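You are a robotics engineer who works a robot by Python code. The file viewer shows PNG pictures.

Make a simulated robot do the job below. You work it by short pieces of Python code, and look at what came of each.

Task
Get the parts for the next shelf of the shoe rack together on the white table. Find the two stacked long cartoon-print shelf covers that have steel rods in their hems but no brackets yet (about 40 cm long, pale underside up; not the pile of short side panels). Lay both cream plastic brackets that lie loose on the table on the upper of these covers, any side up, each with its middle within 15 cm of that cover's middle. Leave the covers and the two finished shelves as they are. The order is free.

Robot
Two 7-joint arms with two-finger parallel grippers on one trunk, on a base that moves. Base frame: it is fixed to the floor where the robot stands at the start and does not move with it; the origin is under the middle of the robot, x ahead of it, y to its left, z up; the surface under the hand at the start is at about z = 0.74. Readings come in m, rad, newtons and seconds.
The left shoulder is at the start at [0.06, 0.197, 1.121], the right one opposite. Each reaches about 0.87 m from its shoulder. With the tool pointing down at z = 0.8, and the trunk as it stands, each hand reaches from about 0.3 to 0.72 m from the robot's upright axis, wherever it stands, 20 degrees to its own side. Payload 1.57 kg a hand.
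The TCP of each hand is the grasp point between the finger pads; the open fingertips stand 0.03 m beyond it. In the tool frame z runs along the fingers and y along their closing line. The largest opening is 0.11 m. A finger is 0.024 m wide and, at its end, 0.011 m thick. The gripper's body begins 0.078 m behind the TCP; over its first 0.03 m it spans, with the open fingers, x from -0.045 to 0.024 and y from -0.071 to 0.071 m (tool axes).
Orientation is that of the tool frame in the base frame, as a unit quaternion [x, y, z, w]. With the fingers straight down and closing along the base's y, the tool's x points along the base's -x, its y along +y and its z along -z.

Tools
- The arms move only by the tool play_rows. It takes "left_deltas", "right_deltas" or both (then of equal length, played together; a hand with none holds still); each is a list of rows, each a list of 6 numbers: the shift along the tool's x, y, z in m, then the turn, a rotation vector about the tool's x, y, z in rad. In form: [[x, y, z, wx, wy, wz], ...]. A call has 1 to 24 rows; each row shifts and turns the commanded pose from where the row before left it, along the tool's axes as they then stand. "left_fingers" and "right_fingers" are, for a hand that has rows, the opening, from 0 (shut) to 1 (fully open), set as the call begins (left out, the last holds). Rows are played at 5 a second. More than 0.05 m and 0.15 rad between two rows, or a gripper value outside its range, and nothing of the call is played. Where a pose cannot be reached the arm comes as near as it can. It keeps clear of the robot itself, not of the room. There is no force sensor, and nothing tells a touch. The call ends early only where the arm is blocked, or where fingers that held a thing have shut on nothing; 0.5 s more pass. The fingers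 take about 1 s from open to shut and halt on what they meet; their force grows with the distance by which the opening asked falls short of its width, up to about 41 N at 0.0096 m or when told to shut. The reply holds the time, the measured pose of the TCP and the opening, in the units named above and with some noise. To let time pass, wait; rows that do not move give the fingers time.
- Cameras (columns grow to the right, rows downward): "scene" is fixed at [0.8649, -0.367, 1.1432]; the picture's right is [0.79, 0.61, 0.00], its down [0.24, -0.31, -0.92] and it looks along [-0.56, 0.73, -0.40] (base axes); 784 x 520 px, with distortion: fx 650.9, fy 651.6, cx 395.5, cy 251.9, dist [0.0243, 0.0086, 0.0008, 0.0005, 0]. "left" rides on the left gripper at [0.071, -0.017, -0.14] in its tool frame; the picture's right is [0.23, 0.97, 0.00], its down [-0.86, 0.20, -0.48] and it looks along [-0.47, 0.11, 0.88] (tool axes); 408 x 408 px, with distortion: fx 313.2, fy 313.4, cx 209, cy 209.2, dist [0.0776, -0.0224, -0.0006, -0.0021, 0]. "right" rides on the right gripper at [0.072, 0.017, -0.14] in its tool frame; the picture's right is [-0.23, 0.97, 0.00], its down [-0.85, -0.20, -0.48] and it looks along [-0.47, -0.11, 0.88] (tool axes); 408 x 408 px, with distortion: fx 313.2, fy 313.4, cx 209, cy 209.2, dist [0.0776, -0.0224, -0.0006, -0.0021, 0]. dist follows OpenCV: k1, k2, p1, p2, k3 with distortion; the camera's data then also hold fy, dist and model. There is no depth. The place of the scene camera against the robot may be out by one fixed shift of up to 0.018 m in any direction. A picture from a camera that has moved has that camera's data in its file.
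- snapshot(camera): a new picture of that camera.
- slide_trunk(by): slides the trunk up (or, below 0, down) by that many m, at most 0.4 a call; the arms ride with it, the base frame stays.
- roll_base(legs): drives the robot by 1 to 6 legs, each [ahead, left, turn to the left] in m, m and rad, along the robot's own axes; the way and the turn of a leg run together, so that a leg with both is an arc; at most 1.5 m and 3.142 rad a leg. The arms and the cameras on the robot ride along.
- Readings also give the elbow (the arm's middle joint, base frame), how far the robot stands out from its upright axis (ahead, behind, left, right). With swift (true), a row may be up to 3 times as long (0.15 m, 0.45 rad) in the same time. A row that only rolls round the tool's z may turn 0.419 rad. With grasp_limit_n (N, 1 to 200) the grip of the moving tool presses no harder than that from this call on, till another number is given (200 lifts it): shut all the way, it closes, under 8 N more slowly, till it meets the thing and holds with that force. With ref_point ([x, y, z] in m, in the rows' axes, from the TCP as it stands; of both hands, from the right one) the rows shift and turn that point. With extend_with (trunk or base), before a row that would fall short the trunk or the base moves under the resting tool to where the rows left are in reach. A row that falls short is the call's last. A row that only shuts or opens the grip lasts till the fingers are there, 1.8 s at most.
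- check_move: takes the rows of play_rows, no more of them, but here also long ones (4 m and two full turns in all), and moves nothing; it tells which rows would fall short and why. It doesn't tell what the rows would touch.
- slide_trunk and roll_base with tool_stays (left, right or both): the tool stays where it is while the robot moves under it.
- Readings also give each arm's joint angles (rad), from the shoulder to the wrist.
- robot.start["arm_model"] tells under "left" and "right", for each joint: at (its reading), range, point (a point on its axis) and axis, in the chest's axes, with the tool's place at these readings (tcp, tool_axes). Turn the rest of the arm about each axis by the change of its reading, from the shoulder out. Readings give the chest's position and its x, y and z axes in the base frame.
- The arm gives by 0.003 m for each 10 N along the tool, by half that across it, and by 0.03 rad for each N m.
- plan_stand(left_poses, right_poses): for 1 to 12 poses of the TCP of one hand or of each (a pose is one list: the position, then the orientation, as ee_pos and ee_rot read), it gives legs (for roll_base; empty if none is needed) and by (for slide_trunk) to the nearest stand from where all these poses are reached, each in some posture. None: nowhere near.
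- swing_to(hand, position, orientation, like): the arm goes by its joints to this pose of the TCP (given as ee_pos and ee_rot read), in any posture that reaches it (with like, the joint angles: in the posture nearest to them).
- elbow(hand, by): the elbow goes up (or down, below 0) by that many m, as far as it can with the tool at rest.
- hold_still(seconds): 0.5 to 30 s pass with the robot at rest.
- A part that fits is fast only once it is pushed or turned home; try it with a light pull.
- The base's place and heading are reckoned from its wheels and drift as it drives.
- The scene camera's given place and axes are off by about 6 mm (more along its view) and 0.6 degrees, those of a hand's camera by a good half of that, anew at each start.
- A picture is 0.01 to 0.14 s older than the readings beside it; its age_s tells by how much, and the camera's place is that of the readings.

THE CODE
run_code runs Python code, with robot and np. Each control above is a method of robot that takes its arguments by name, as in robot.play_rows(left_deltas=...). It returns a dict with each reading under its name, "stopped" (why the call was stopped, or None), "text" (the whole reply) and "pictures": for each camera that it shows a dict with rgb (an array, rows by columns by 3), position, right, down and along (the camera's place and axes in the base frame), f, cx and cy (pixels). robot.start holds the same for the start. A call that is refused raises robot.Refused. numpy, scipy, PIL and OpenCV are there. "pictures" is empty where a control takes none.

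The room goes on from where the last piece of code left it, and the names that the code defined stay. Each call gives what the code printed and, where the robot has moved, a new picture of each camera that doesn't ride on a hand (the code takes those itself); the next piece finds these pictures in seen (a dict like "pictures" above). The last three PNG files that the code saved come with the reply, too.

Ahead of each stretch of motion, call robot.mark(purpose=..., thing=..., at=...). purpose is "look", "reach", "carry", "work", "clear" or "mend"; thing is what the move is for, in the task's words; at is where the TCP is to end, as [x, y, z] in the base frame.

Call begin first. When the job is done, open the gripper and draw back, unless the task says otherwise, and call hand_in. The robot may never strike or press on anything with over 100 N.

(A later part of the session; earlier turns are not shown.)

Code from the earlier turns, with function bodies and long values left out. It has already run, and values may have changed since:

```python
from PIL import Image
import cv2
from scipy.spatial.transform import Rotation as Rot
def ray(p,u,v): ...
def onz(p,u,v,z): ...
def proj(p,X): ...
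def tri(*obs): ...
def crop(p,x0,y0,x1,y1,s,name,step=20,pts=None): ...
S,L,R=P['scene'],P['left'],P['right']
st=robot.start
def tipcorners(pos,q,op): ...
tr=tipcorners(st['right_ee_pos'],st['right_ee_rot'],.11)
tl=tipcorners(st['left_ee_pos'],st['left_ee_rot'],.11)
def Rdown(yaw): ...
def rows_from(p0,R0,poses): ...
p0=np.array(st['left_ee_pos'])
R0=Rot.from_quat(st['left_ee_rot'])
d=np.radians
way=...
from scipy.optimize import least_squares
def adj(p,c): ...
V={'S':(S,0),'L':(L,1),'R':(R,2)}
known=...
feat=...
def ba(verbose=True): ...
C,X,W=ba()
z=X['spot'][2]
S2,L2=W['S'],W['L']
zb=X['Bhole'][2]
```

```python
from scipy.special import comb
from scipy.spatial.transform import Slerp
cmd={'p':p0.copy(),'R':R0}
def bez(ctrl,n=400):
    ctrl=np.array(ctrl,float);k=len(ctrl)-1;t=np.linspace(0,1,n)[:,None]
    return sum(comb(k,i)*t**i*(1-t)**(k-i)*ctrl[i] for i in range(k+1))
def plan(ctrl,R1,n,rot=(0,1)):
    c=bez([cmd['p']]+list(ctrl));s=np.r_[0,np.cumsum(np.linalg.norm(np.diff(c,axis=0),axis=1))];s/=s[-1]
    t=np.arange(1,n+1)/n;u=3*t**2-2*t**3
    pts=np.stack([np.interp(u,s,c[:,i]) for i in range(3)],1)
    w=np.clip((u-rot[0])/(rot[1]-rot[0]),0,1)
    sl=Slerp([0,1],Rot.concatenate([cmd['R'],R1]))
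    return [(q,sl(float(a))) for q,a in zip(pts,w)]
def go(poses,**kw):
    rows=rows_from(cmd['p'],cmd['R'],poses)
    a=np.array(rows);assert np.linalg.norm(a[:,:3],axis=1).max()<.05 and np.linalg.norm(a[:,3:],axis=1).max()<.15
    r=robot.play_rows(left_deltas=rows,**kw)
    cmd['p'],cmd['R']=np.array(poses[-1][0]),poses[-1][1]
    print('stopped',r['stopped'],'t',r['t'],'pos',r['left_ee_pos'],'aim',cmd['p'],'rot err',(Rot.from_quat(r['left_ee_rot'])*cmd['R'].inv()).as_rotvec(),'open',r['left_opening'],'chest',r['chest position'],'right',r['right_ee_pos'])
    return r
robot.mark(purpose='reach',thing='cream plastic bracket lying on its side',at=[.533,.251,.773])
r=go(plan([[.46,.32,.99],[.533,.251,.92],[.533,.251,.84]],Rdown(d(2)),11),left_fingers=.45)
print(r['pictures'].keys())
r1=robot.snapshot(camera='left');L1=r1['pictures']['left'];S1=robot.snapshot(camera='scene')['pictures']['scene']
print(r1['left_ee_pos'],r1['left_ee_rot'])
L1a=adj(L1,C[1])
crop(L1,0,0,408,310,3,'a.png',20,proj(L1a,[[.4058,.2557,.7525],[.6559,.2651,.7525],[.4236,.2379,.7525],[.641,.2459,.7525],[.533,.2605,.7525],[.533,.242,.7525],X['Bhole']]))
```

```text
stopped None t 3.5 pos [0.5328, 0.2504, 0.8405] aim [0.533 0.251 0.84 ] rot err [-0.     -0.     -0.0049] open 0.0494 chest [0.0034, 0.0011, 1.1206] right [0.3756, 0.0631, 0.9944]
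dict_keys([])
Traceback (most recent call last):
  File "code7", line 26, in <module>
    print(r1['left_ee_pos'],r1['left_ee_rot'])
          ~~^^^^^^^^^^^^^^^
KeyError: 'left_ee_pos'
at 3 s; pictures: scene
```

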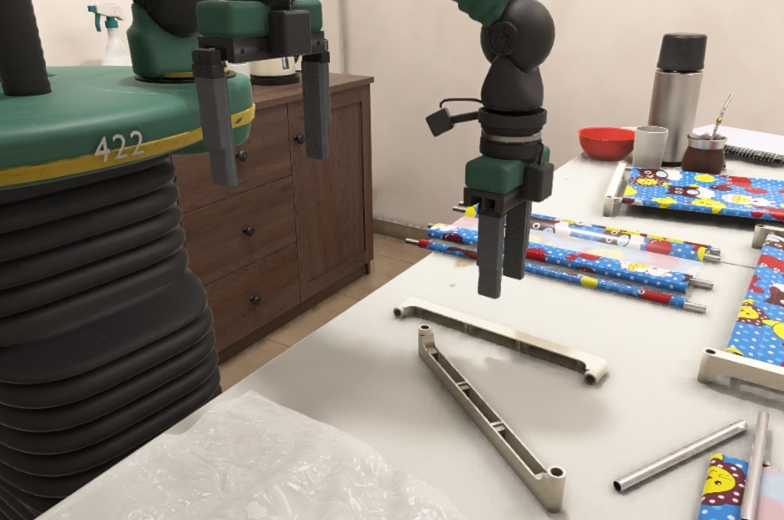

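```python
L1a=adj(L1,C[1])
crop(L1,0,0,408,310,3,'a.png',20,proj(L1a,[[.4058,.2557,.7525],[.6559,.2651,.7525],[.4236,.2379,.7525],[.641,.2459,.7525],[.533,.2605,.7525],[.533,.242,.7525],X['Bhole']]))
t1=tipcorners(r['left_ee_pos'],r['left_ee_rot'],r['left_opening'])
crop(S1,460,250,550,320,12,'b.png',10,proj(S2,t1))
```

```text
at 3 s; pictures: a.png, b.png
```

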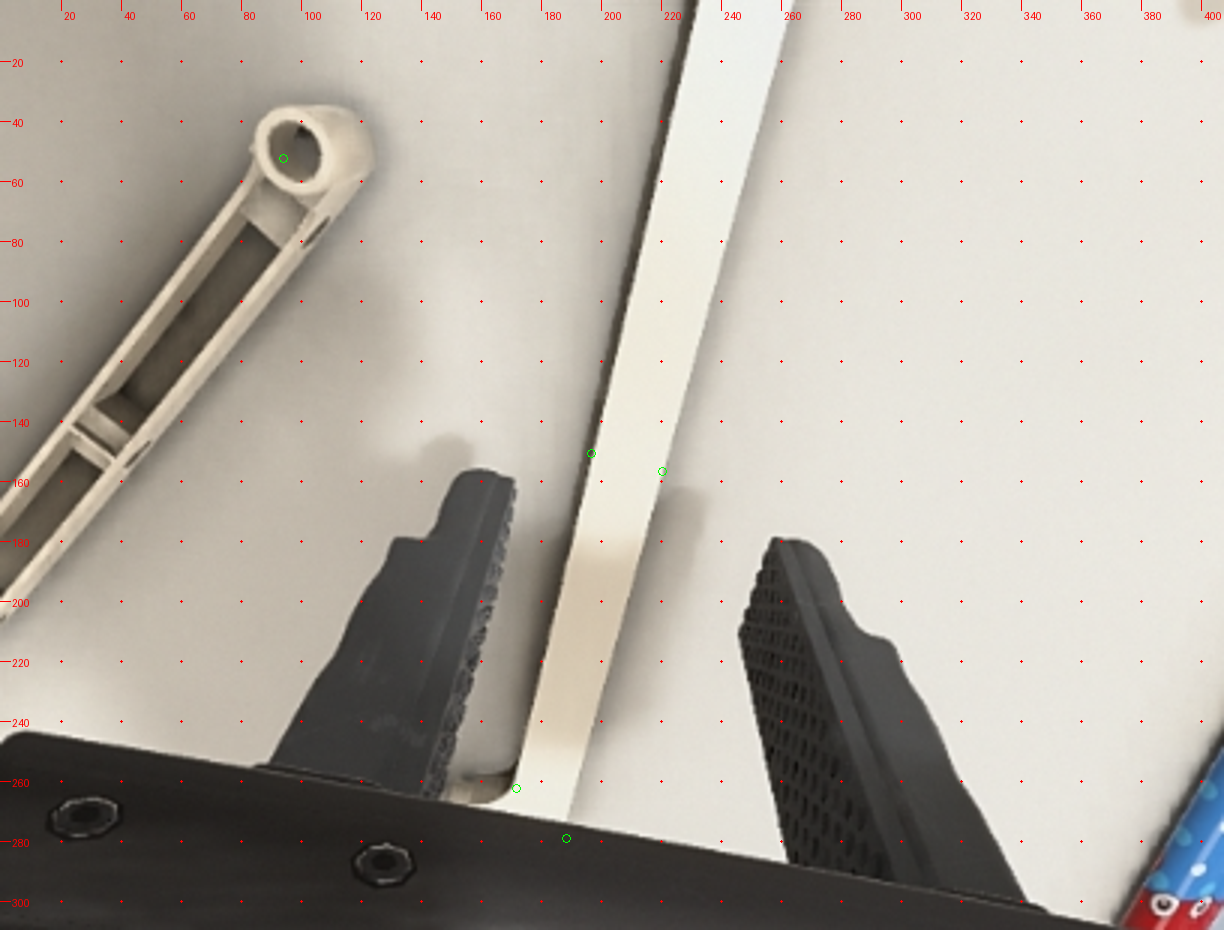

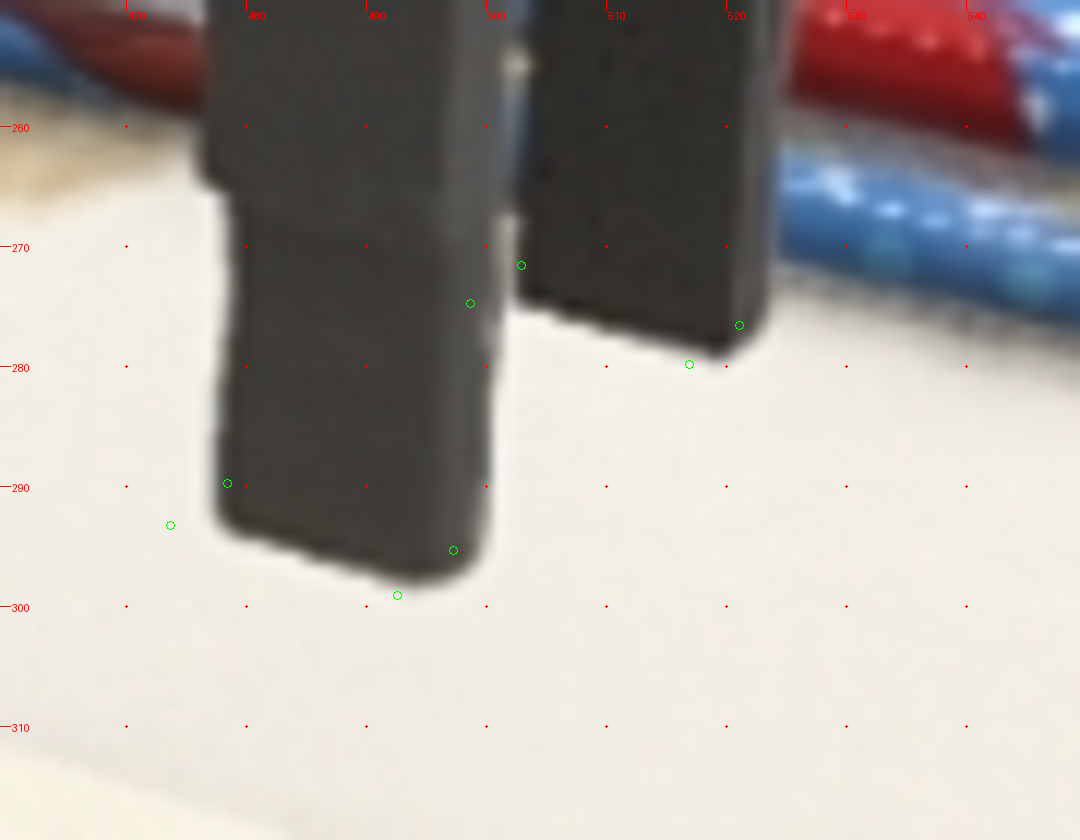

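```python
V['L1']=(L1,1)
known+= [('S',t1[0:4].mean(0),(488.6,294.2),1),('S',t1[4:8].mean(0),(512.8,275.4),1)]
feat['Bhole'].append(('L1',97.8,49.7))
feat['Brib']=[('S',460.5,382.3),('L1',29,149.3),('R',276.5,231.5)]
C,X,W=ba()
z=X['spot'][2];S2,L2=W['S'],W['L']
print('A holes',onz(S2,397.3,311.7,z+.007),onz(S2,589.3,378.5,z+.007))
for uv in [(231.5,0),(264.5,0),(197.5,150),(220.5,156),(172,254),(188.5,272)]: print(uv,onz(W['L1'],*uv,z+.014))
print('A top inner edge',onz(S2,415,306,z+.014),onz(S2,580,360.5,z+.014))
zb=X['Bhole'][2]
print('B holes',onz(S2,424.3,326.6,zb),onz(S2,556.3,471.3,zb))
```

```text
cost 14.18607163046559 max 1.6397760549329508
[[-0.0063 -0.0028  0.0148  0.0054  0.0035  0.0075]
 [-0.0006 -0.0019 -0.0031  0.0065  0.0059 -0.0015]
 [ 0.0009 -0.0009 -0.0019  0.0009  0.007  -0.0021]]
spot [0.4103 0.3415 0.7391] [0.0012 0.0013 0.0016]
Bhole [0.4828 0.171  0.7746] [0.0007 0.0008 0.0012]
rod1 [0.2671 0.4259 0.7459] [0.0013 0.0015 0.0021]
rod2 [0.2574 0.5033 0.7463] [0.0015 0.0018 0.0024]
owl [0.4056 0.6103 0.7459] [0.0015 0.0023 0.0023]
Ahole [0.4067 0.2195 0.7483] [0.001  0.0011 0.0014]
sun [0.4181 0.5604 0.7409] [0.0014 0.002  0.0021]
Brib [0.562  0.1247 0.7571] [0.0009 0.0009 0.0011]
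A holes [0.4051 0.2225 0.7461] [0.6569 0.2268 0.7461]
(231.5, 0) [0.4374 0.2395 0.7531]
(264.5, 0) [0.4323 0.2586 0.7531]
(197.5, 150) [0.5314 0.2421 0.7531]
(220.5, 156) [0.5314 0.2601 0.7531]
(172, 254) [0.6305 0.2436 0.7531]
(188.5, 272) [0.6465 0.2627 0.7531]
A top inner edge [0.4218 0.2378 0.7531] [0.639  0.2431 0.7531]
B holes [0.4832 0.1706 0.7746] [0.7005 0.0443 0.7746]
at 3 s; pictures: none, as the robot has not moved
```

```python
robot.mark(purpose='reach',thing='cream plastic bracket lying on its side',at=[.531,.251,.7735])
r=go(plan([[.531,.2513,.80],[.531,.2513,.7735]],Rdown(d(1.4)),6))
r=go([(cmd['p'],cmd['R'])],left_fingers=0,grasp_limit_n=20)
gA=r
Lg=robot.snapshot(camera='left')['pictures']['left'];Sg=robot.snapshot(camera='scene')['pictures']['scene']
crop(Lg,0,0,408,310,3,'a.png');crop(Sg,380,260,630,420,5,'b.png')
```

```text
stopped None t 5.1 pos [0.5301, 0.2504, 0.7749] aim [0.531  0.2513 0.7735] rot err [ 0.     -0.      0.0056] open 0.0494 chest [0.0035, 0.0012, 1.1206] right [0.3756, 0.0632, 0.9944]
stopped None t 7.0 pos [0.5303, 0.2503, 0.7754] aim [0.531  0.2513 0.7735] rot err [-0.002   0.002  -0.0004] open 0.0169 chest [0.0034, 0.0011, 1.1206] right [0.3756, 0.0631, 0.9944]
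at 7 s; pictures: scene, a.png, b.png
```

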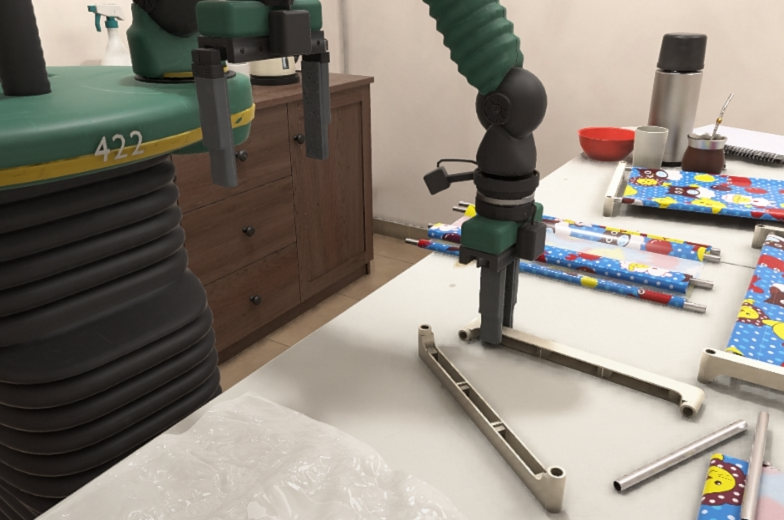

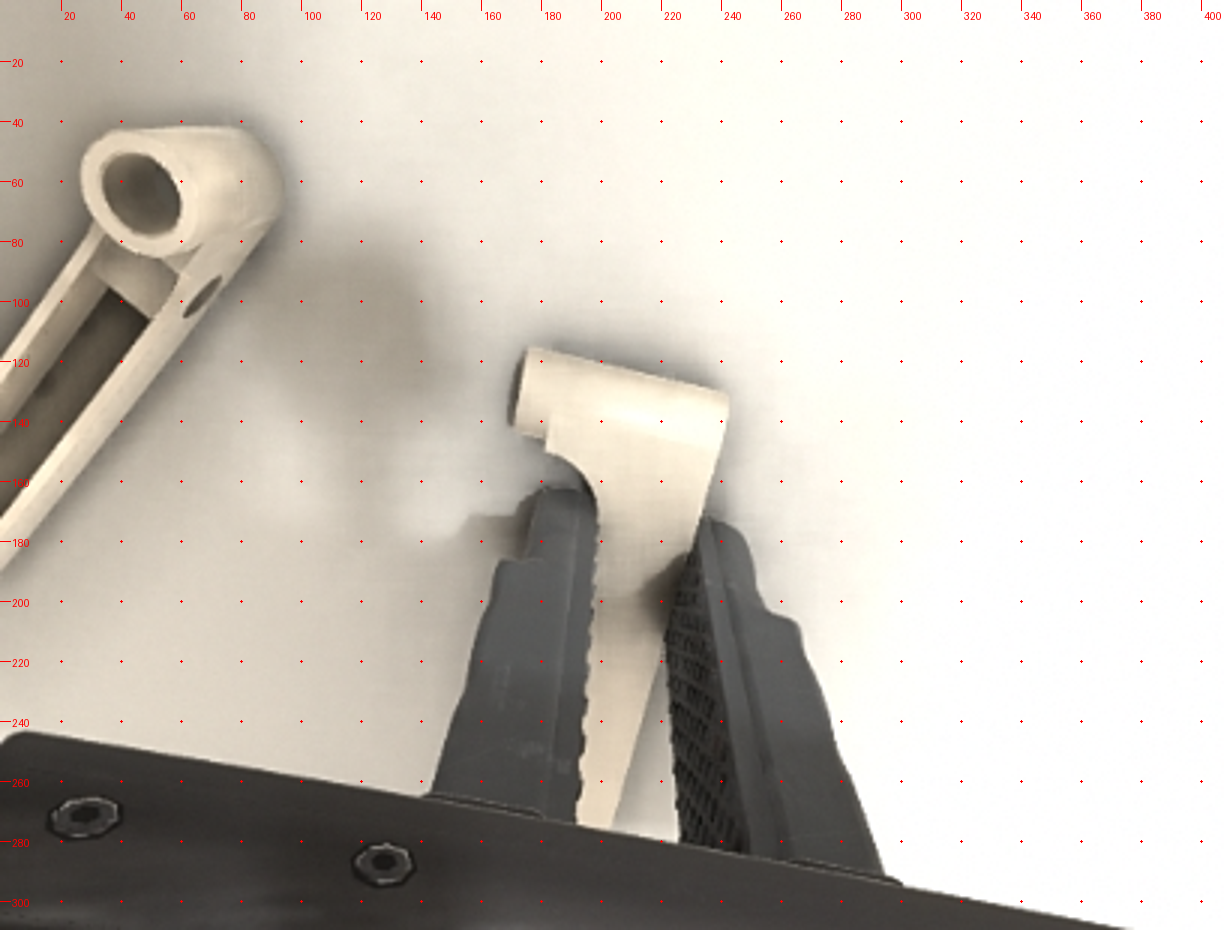

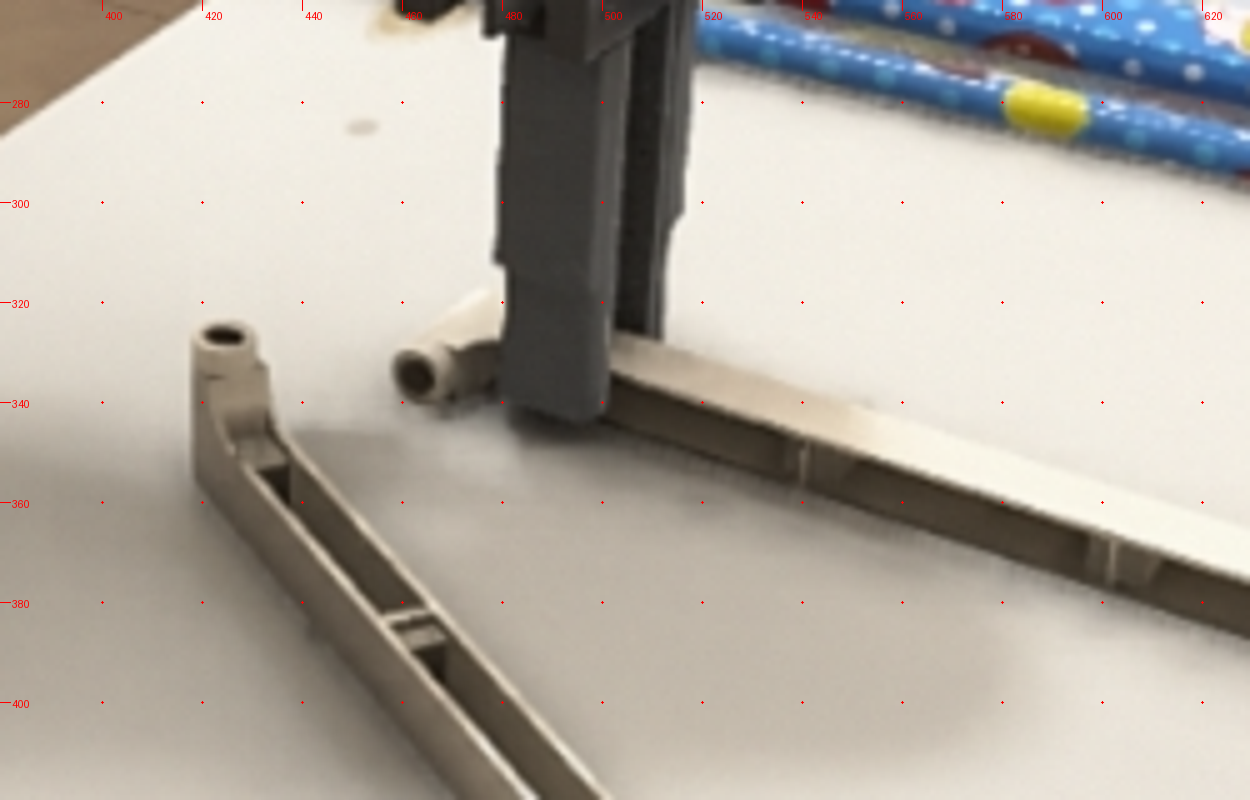

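```python
Sn=robot.snapshot(camera='scene')['pictures']['scene']
df=np.abs(cv2.GaussianBlur(Sn['rgb'],(5,5),0).astype(int)-cv2.GaussianBlur(S['rgb'],(5,5),0).astype(int)).max(2)
Image.fromarray(np.clip(df*4,0,255).astype(np.uint8)).save('a.png')
crop(Sn,600,320,784,450,7,'b.png',10)
Lga=adj(Lg,C[1])
print('near hole',tri((S2,462.7,334.5),(Lga,171.5,128.5)))
for uv in [(176,115),(242,130),(240,148),(203,275),(198.5,168)]: print(uv,onz(Lga,*uv,.7475),onz(Lga,*uv,.753))
print('B hole',tri((S2,424.3,326.6),(Lga,47,63.7)))
print('far hole',onz(S2,688,411.5,.7465),'shelf corner',onz(S2,705,381,.7395),onz(S2,710,351.5,.775))
```

```text
near hole (array([0.5021, 0.2226, 0.7467]), [0.0005, 0.0005])
(176, 115) [0.4941 0.2233 0.7475] [0.4929 0.2236 0.753 ]
(242, 130) [0.4928 0.2589 0.7475] [0.4916 0.258  0.753 ]
(240, 148) [0.5024 0.2608 0.7475] [0.5009 0.2598 0.753 ]
(203, 275) [0.5937 0.2628 0.7475] [0.5892 0.2618 0.753 ]
(198.5, 168) [0.5194 0.2415 0.7475] [0.5174 0.2411 0.753 ]
B hole (array([0.4826, 0.1713, 0.7741]), [0.0001, 0.0001])
far hole [0.7545 0.2303 0.7465] shelf corner [0.7523 0.3065 0.7395] [0.7511 0.3073 0.775 ]
at 7 s; pictures: a.png, b.png
```

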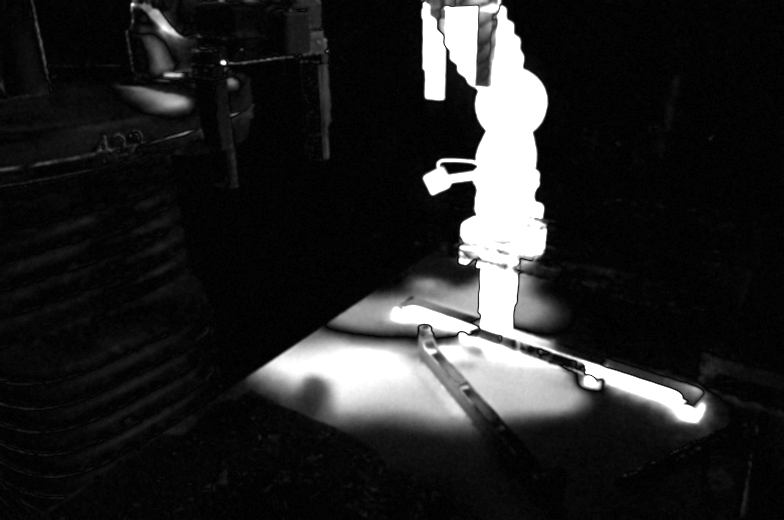

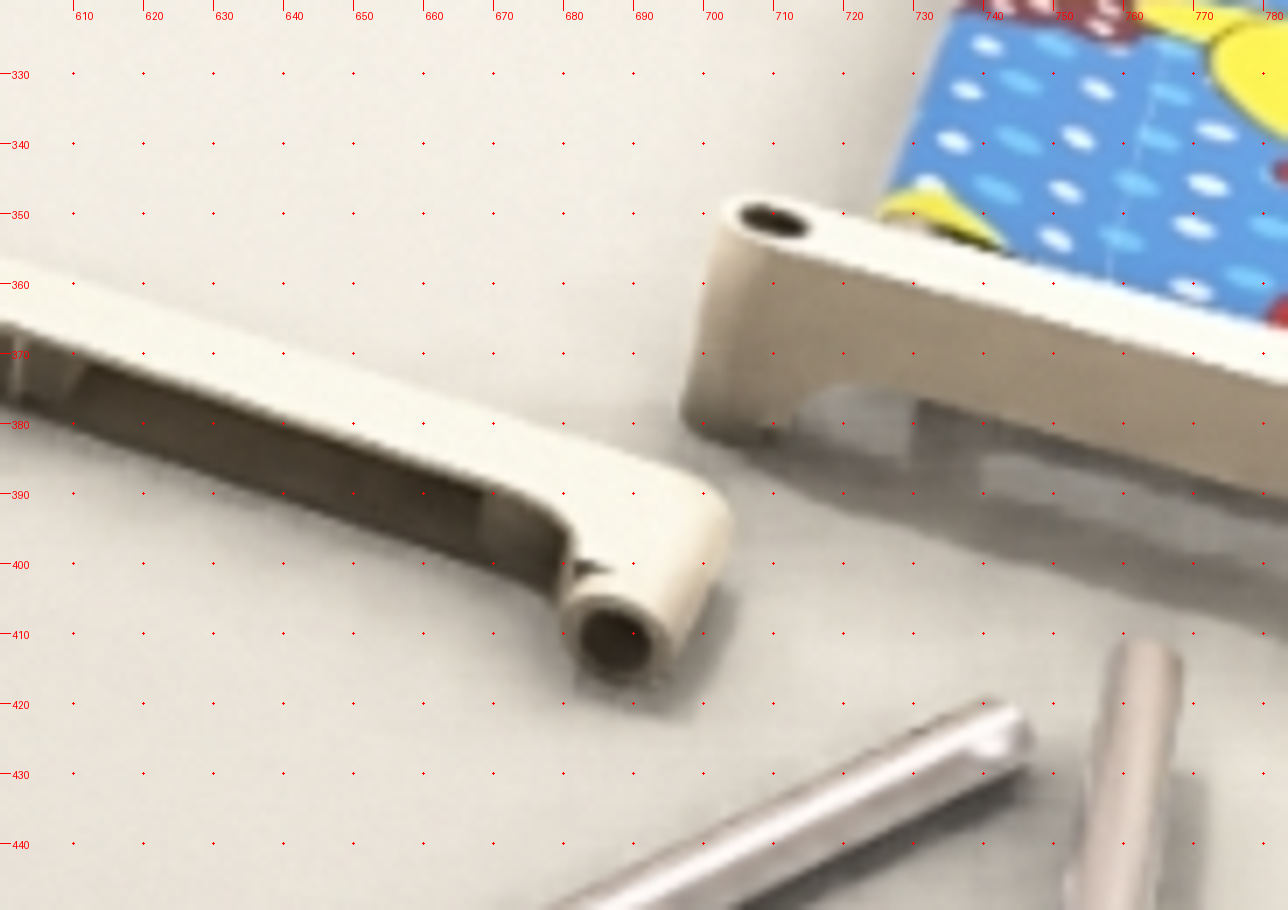

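```python
robot.mark(purpose='carry',thing='first cream bracket to the upper cover',at=[.38,.549,.777])
r=go(plan([[.531,.2513,.81],[.515,.258,.835]],Rdown(d(1.8)),5),left_fingers=0,grasp_limit_n=30)
Lh=robot.snapshot(camera='left')['pictures']['left'];Sh=robot.snapshot(camera='scene')['pictures']['scene']
def T(r): return np.array(r['left_ee_pos']),Rot.from_quat(r['left_ee_rot'])
pg,Rg=T(gA)
Aloc=Rg.inv().apply(np.array([[.5021,.2226,.7467],[.7545,.2303,.7465]])-pg)
p_,R_=T(r);print(proj(S2,p_+R_.apply(Aloc)))
crop(Lh,0,0,408,310,3,'a.png');crop(Sh,420,220,720,380,4,'b.png',20,proj(S2,p_+R_.apply(Aloc)))
```

```text
stopped None t 8.4 pos [0.5144, 0.2566, 0.8348] aim [0.515 0.258 0.835] rot err [-0.      0.002  -0.0034] open 0.0172 chest [0.0035, 0.0011, 1.1206] right [0.3757, 0.0631, 0.9943]
[[455.3927 284.1908]
 [682.9117 350.3188]]
at 8 s; pictures: scene, a.png, b.png
```

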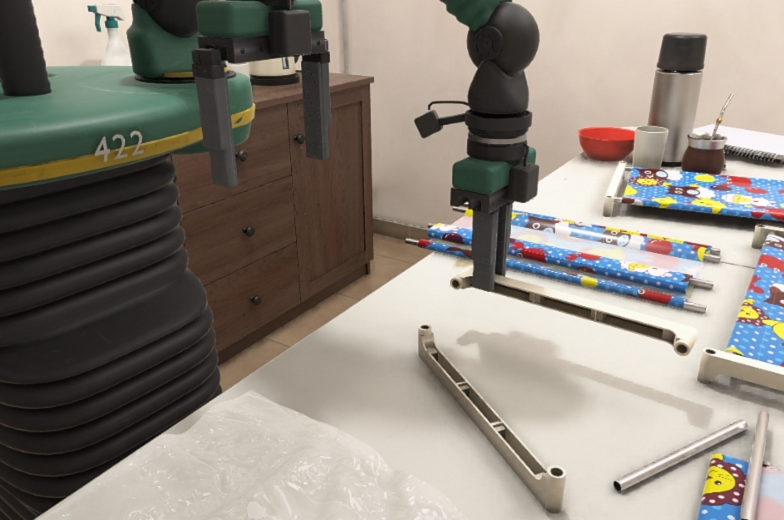

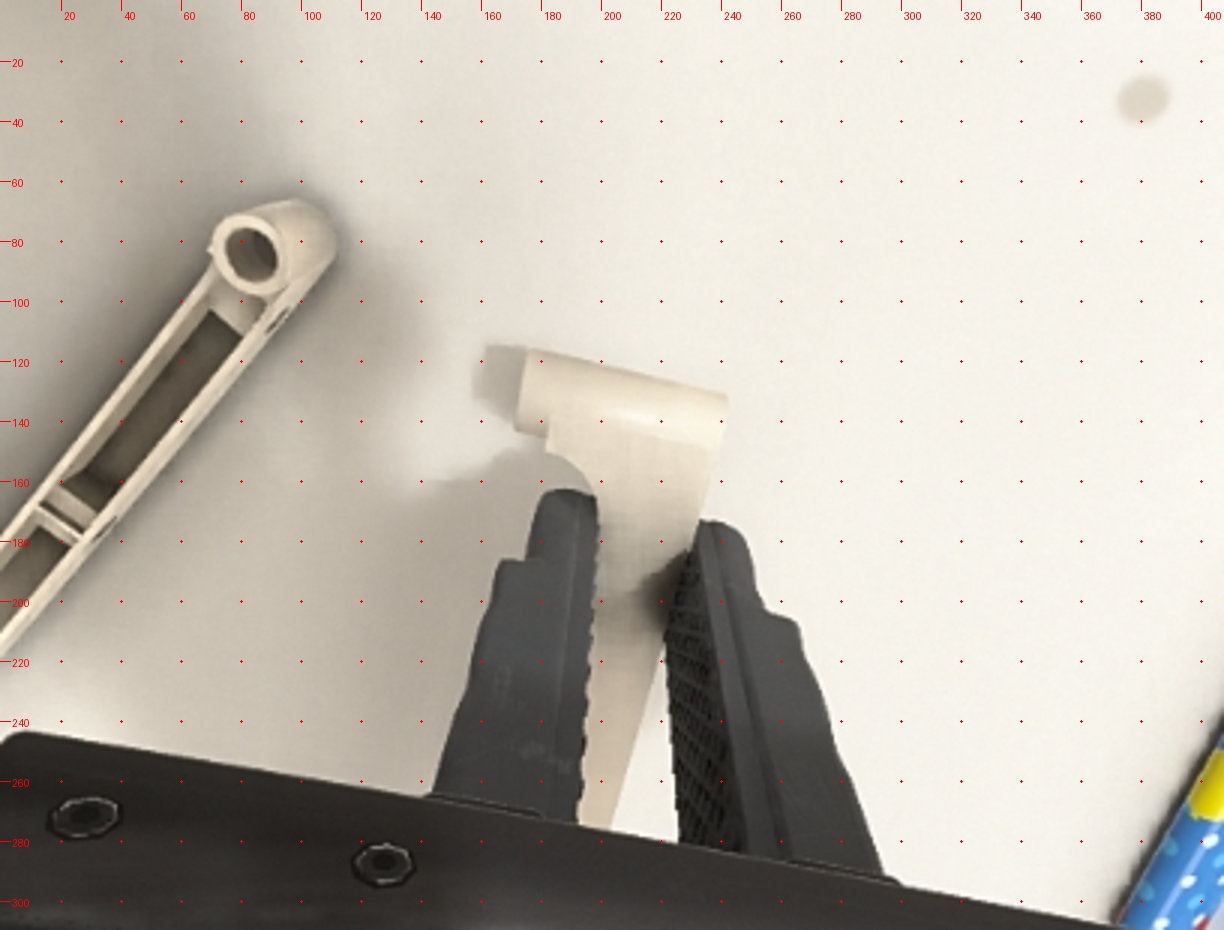

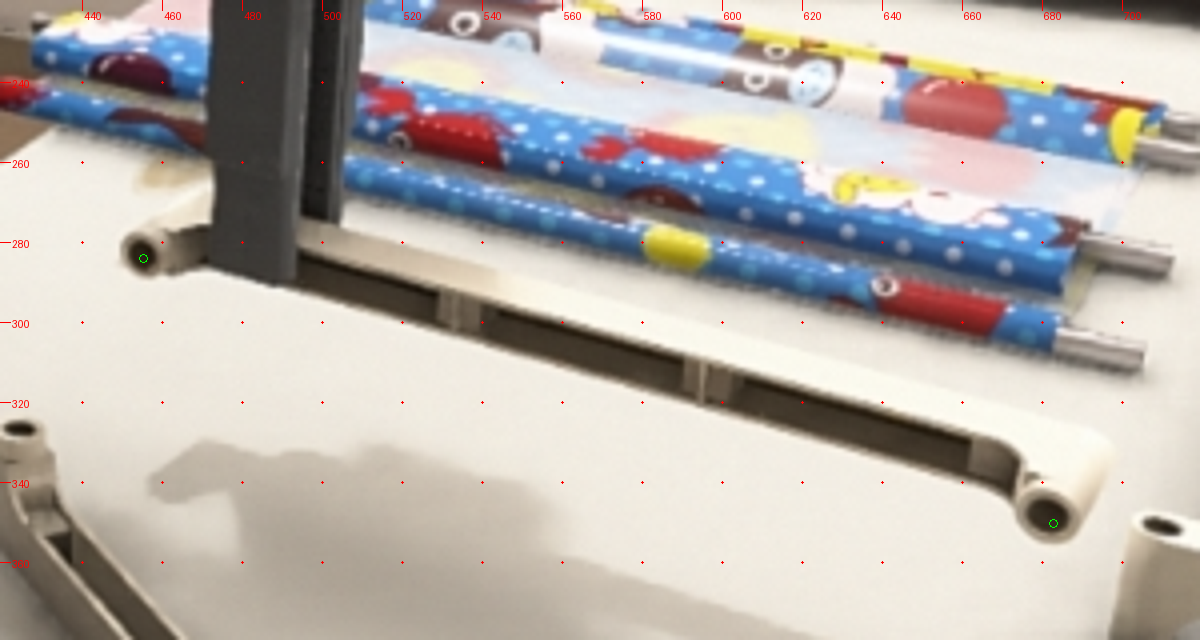

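```python
r=go(plan([[.46,.33,.86],[.378,.551,.87],[.378,.551,.805]],Rdown(d(5.7)),14))
La=robot.snapshot(camera='left')['pictures']['left'];Sa=robot.snapshot(camera='scene')['pictures']['scene']
p_,R_=T(r);print(p_+R_.apply(Aloc))
crop(La,0,0,408,310,3,'a.png');crop(Sa,400,160,730,320,4,'b.png',20,proj(S2,p_+R_.apply(Aloc)))
```

```text
stopped None t 11.5 pos [0.378, 0.5491, 0.8062] aim [0.378 0.551 0.805] rot err [0.01   0.0005 0.0005] open 0.0172 chest [0.0017, 0.0027, 1.1196] right [0.3757, 0.0633, 0.9943]
[[0.352  0.5197 0.7771]
 [0.6031 0.5465 0.7776]]
at 12 s; pictures: scene, a.png, b.png
```

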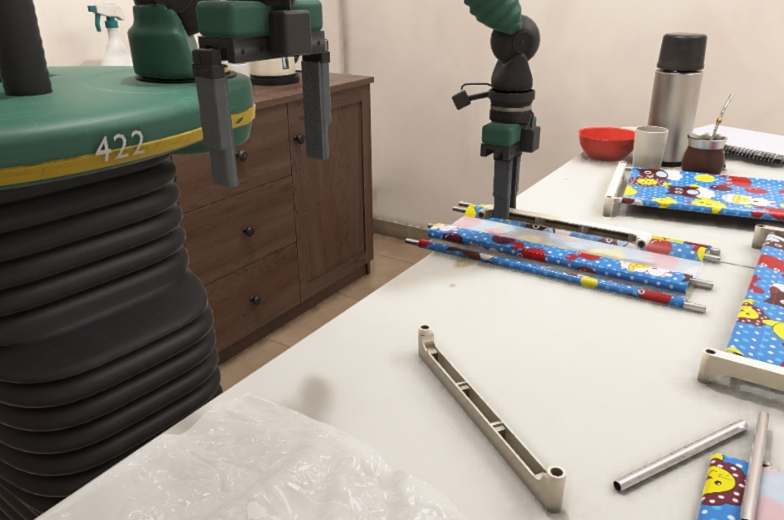

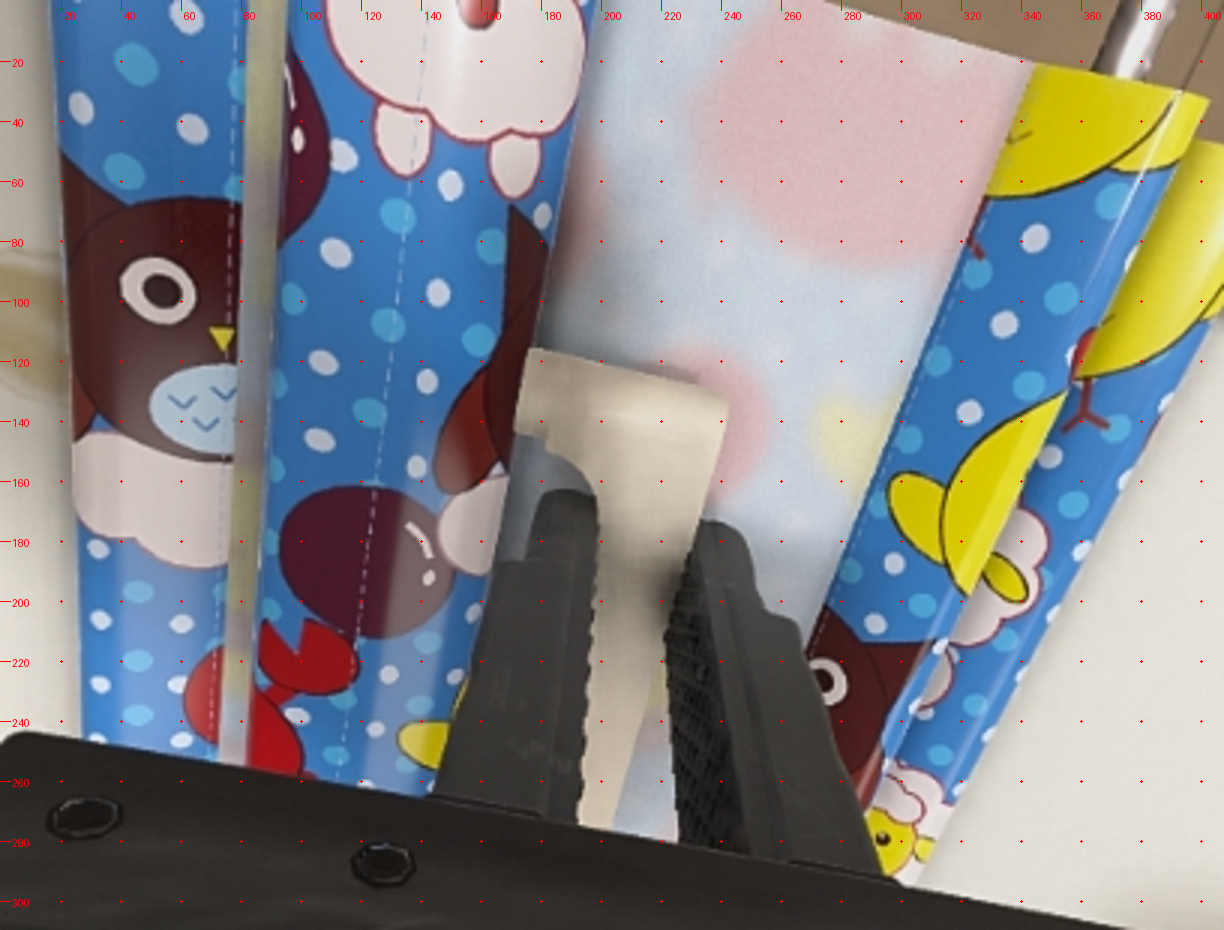

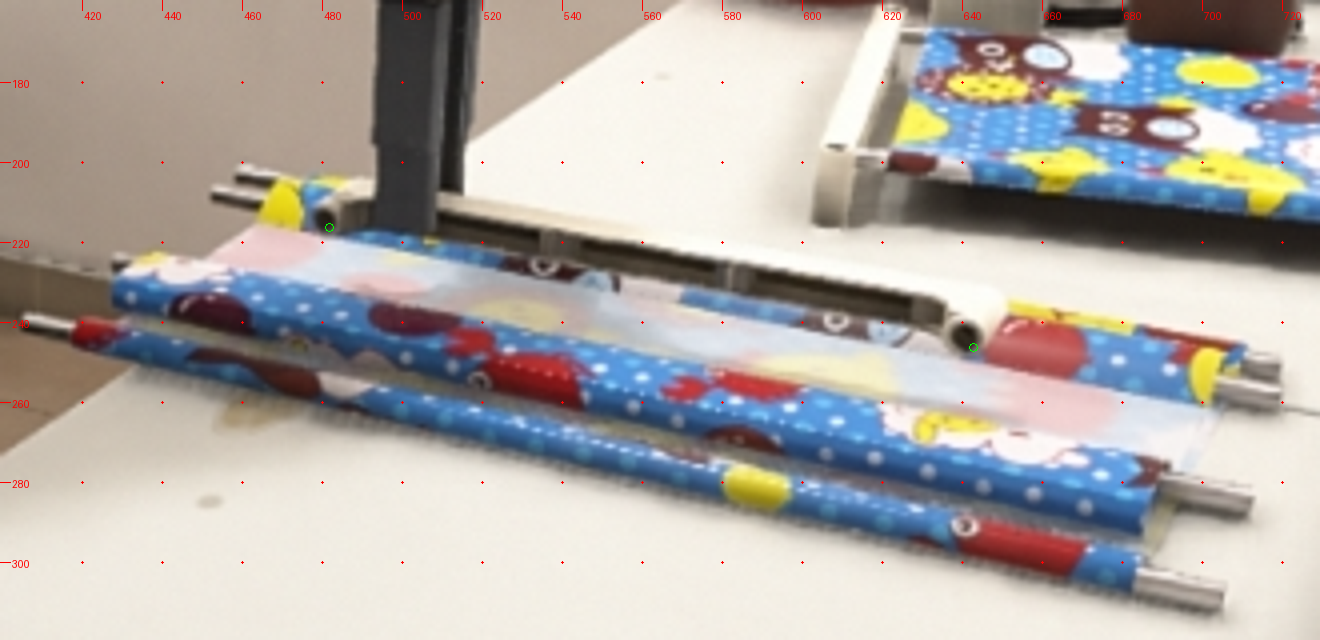

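```python
V['La']=(La,1);V['Lh']=(Lh,1);V['Lg']=(Lg,1)
feat['spot'].append(('Lh',380.5,32.7))
feat['Bhole']+=[('Lh',83.3,84.3),('Lg',47,63.7)]
feat['owl'].append(('La',273.5,226.7))
feat['owl1']=[('L',248.7,105),('La',53.3,96.7)]
feat['mouth']=[('L',306.5,57),('La',159.5,1)]
feat['dotfar']=[('L',391,80),('La',344.7,79),('S',479.8,212)]
feat['dotfar2']=[('L',384.7,96.3),('La',334.3,107.7),('S',488.3,212.9)]
feat['dotfar3']=[('L',377.3,113.7),('La',322.7,137),('S',497.7,214.4)]
feat['dotnear']=[('L',273,126),('La',106,146),('S',484.7,238.2)]
feat['pink']=[('L',330,122),('S',494,231)]
C,X,W=ba()
S2=W['S']
for uv in [(199,0),(181,100),(163,190),(151,236)]: print('near edge',onz(W['La'],*uv,.75),onz(W['La'],*uv,.742))
for uv in [(344,21),(302,132),(275,200)]: print('far edge',onz(W['La'],*uv,.742))
for uv in [(323,44),(283,180),(257,285)]: print('near edge L',onz(W['L'],*uv,.75),onz(W['L'],*uv,.742))
for uv in [(388,53),(340,178),(300,293)]: print('far edge L',onz(W['L'],*uv,.742))
print('A near',tri((S2,481,214),(W['La'],172,129)),onz(W['La'],176,115,.778),onz(W['La'],242,130,.778),'far',onz(S2,640.7,243.5,.779))
for n,uv in dict(r2a=(427.5,225),r2b=(712,285.5),r3a=(452,207.5),r3b=(719.5,259)).items():
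    print(n,onz(S2,*uv,.7465))
```

```text
cost 43.692000042942034 max 2.8248843989469523
[[-0.0082 -0.0036  0.0153  0.0045  0.0062  0.0063]
 [-0.0022 -0.0019 -0.0027  0.0081  0.0127 -0.001 ]
 [ 0.0007 -0.0007 -0.0022  0.0023  0.0085 -0.0022]]
spot [0.4096 0.3445 0.7393] [0.0008 0.001  0.0015]
Bhole [0.4827 0.1716 0.7747] [0.0006 0.0007 0.0011]
rod1 [0.2664 0.427  0.7452] [0.0011 0.0013 0.0021]
rod2 [0.2564 0.5049 0.7454] [0.0011 0.0015 0.0023]
owl [0.4054 0.6128 0.7454] [0.001  0.0012 0.0018]
Ahole [0.4064 0.2207 0.7475] [0.0009 0.001  0.0013]
sun [0.4176 0.5625 0.7399] [0.0012 0.0017 0.002 ]
Brib [0.5616 0.1253 0.757 ] [0.0008 0.0008 0.0011]
owl1 [0.3643 0.4489 0.7461] [0.001  0.001  0.0026]
mouth [0.2977 0.4971 0.7538] [0.0007 0.0007 0.0031]
dotfar [0.2984 0.6082 0.7479] [0.0008 0.0014 0.0024]
dotfar2 [0.3149 0.6102 0.7488] [0.0008 0.0014 0.0023]
dotfar3 [0.3335 0.6124 0.7487] [0.0008 0.0013 0.0022]
dotnear [0.3798 0.4849 0.7567] [0.0008 0.0007 0.0015]
pink [0.3591 0.5587 0.742 ] [0.0011 0.0017 0.0022]
near edge [0.2906 0.5156 0.75  ] [0.29   0.5153 0.742 ]
near edge [0.3401 0.5205 0.75  ] [0.3415 0.5204 0.742 ]
near edge [0.4007 0.5256 0.75  ] [0.4045 0.5257 0.742 ]
near edge [0.44   0.5271 0.75  ] [0.4454 0.5273 0.742 ]
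far edge [0.273  0.5945 0.742 ]
far edge [0.3349 0.6014 0.742 ]
far edge [0.386  0.6058 0.742 ]
near edge L [0.2801 0.5115 0.75  ] [0.2796 0.5141 0.742 ]
near edge L [0.4495 0.5255 0.75  ] [0.4523 0.5284 0.742 ]
near edge L [0.6441 0.5482 0.75  ] [0.6506 0.5515 0.742 ]
far edge L [0.2719 0.5925 0.742 ]
far edge L [0.431 0.607 0.742]
far edge L [0.6503 0.6308 0.742 ]
A near (array([0.3506, 0.5205, 0.7805]), [0.0004, 0.0004]) [0.3432 0.5203 0.778 ] [0.3391 0.5562 0.778 ] far [0.5983 0.5532 0.779 ]
r2a [0.2589 0.5012 0.7465]
r2b [0.7026 0.5419 0.7465]
r3a [0.2431 0.6028 0.7465]
r3b [0.6887 0.6441 0.7465]
at 12 s; pictures: none, as the robot has not moved
```

```python
robot.mark(purpose='carry',thing='first cream bracket to the upper cover',at=[.378,.5535,.776])
r=go(plan([[.378,.5535,.795],[.378,.5535,.776]],Rdown(d(5.5)),5))
Lb=robot.snapshot(camera='left')['pictures']['left'];Sb=robot.snapshot(camera='scene')['pictures']['scene']
p_,R_=T(r);print(p_+R_.apply(Aloc))
crop(Lb,0,0,408,310,3,'a.png');crop(Sb,400,160,730,320,4,'b.png',20,proj(S2,p_+R_.apply(Aloc)))
```

```text
stopped None t 12.9 pos [0.375, 0.5528, 0.7756] aim [0.378  0.5535 0.776 ] rot err [0.008  0.0004 0.004 ] open 0.0172 chest [0.0016, 0.0026, 1.1196] right [0.3757, 0.0632, 0.9944]
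[[0.349  0.5233 0.7466]
 [0.6001 0.5502 0.747 ]]
at 13 s; pictures: scene, a.png, b.png
```

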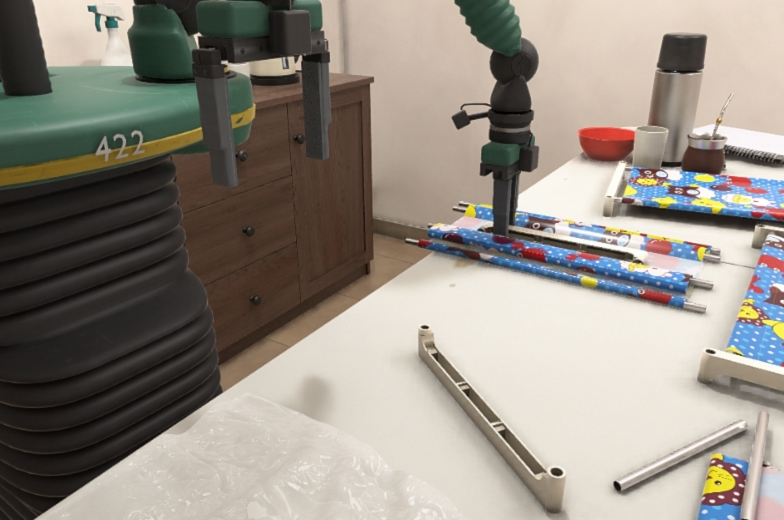

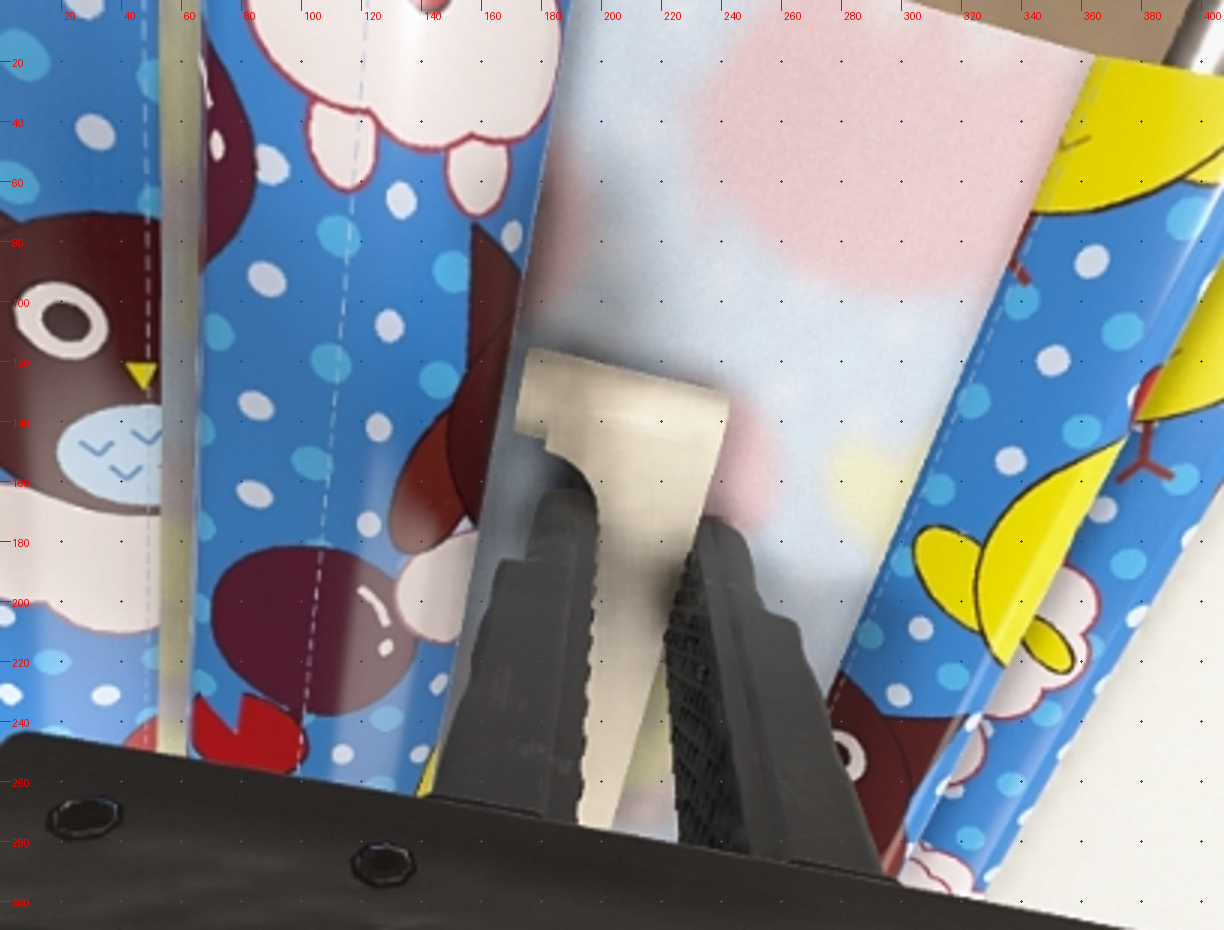

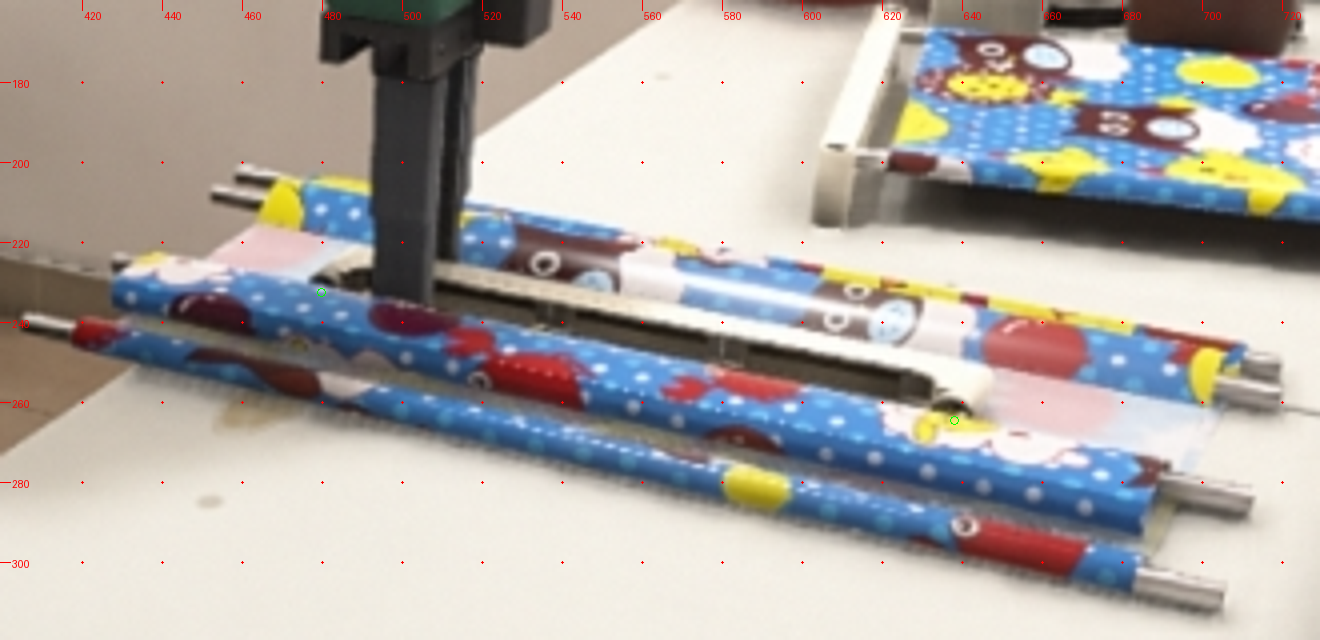

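```python
Bn,Bf=X['Bhole'],onz(S2,556.3,471.3,X['Bhole'][2]);Bc=(Bn+Bf)/2;Byaw=np.arctan2(*(Bf-Bn)[[1,0]]);print(Bc,np.degrees(Byaw))
path=plan([[.378,.5535,.86],[.378,.5535,.90],[Bc[0],Bc[1],.93],[Bc[0],Bc[1],.83]],Rdown(Byaw),19,rot=(.12,.95))
chk=robot.check_move(left_deltas=rows_from(cmd['p'],cmd['R'],path))['text'];print(chk)
print(np.array([q for q,_ in path[:5]]))
if 'every row is in reach' in chk:
    robot.mark(purpose='clear',thing='first cream bracket on the upper cover',at=[.378,.5535,.776])
    r=go([(cmd['p'],cmd['R'])],left_fingers=.25)
    if r['left_opening']>.024:
        robot.mark(purpose='reach',thing='second cream plastic bracket',at=[float(Bc[0]),float(Bc[1]),.776])
        r=go(path)
Lc=robot.snapshot(camera='left')['pictures']['left'];Sc=robot.snapshot(camera='scene')['pictures']['scene']
crop(Lc,0,0,408,310,3,'a.png',20,proj(adj(Lc,C[1]),[Bn,Bf,[Bc[0],Bc[1],.7575],X['Brib']]));crop(Sc,400,160,730,320,4,'b.png',20)
```

```text
[0.5913 0.1082 0.7747] -30.256190680702705
every row is in reach
[[0.378  0.5535 0.7806]
 [0.3781 0.5532 0.7938]
 [0.3795 0.5503 0.8142]
 [0.3853 0.5382 0.8376]
 [0.3968 0.5143 0.8566]]
stopped None t 13.5 pos [0.3765, 0.5521, 0.7769] aim [0.378  0.5535 0.776 ] rot err [0.    0.    0.002] open 0.0278 chest [0.0016, 0.0026, 1.1196] right [0.3757, 0.0633, 0.9944]
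stopped None t 17.6 pos [0.5912, 0.1078, 0.8295] aim [0.5913 0.1082 0.83  ] rot err [0.0025 0.0014 0.0042] open 0.0278 chest [0.0029, 0.0016, 1.1193] right [0.3756, 0.0628, 0.9944]
at 18 s; pictures: scene, a.png, b.png
```

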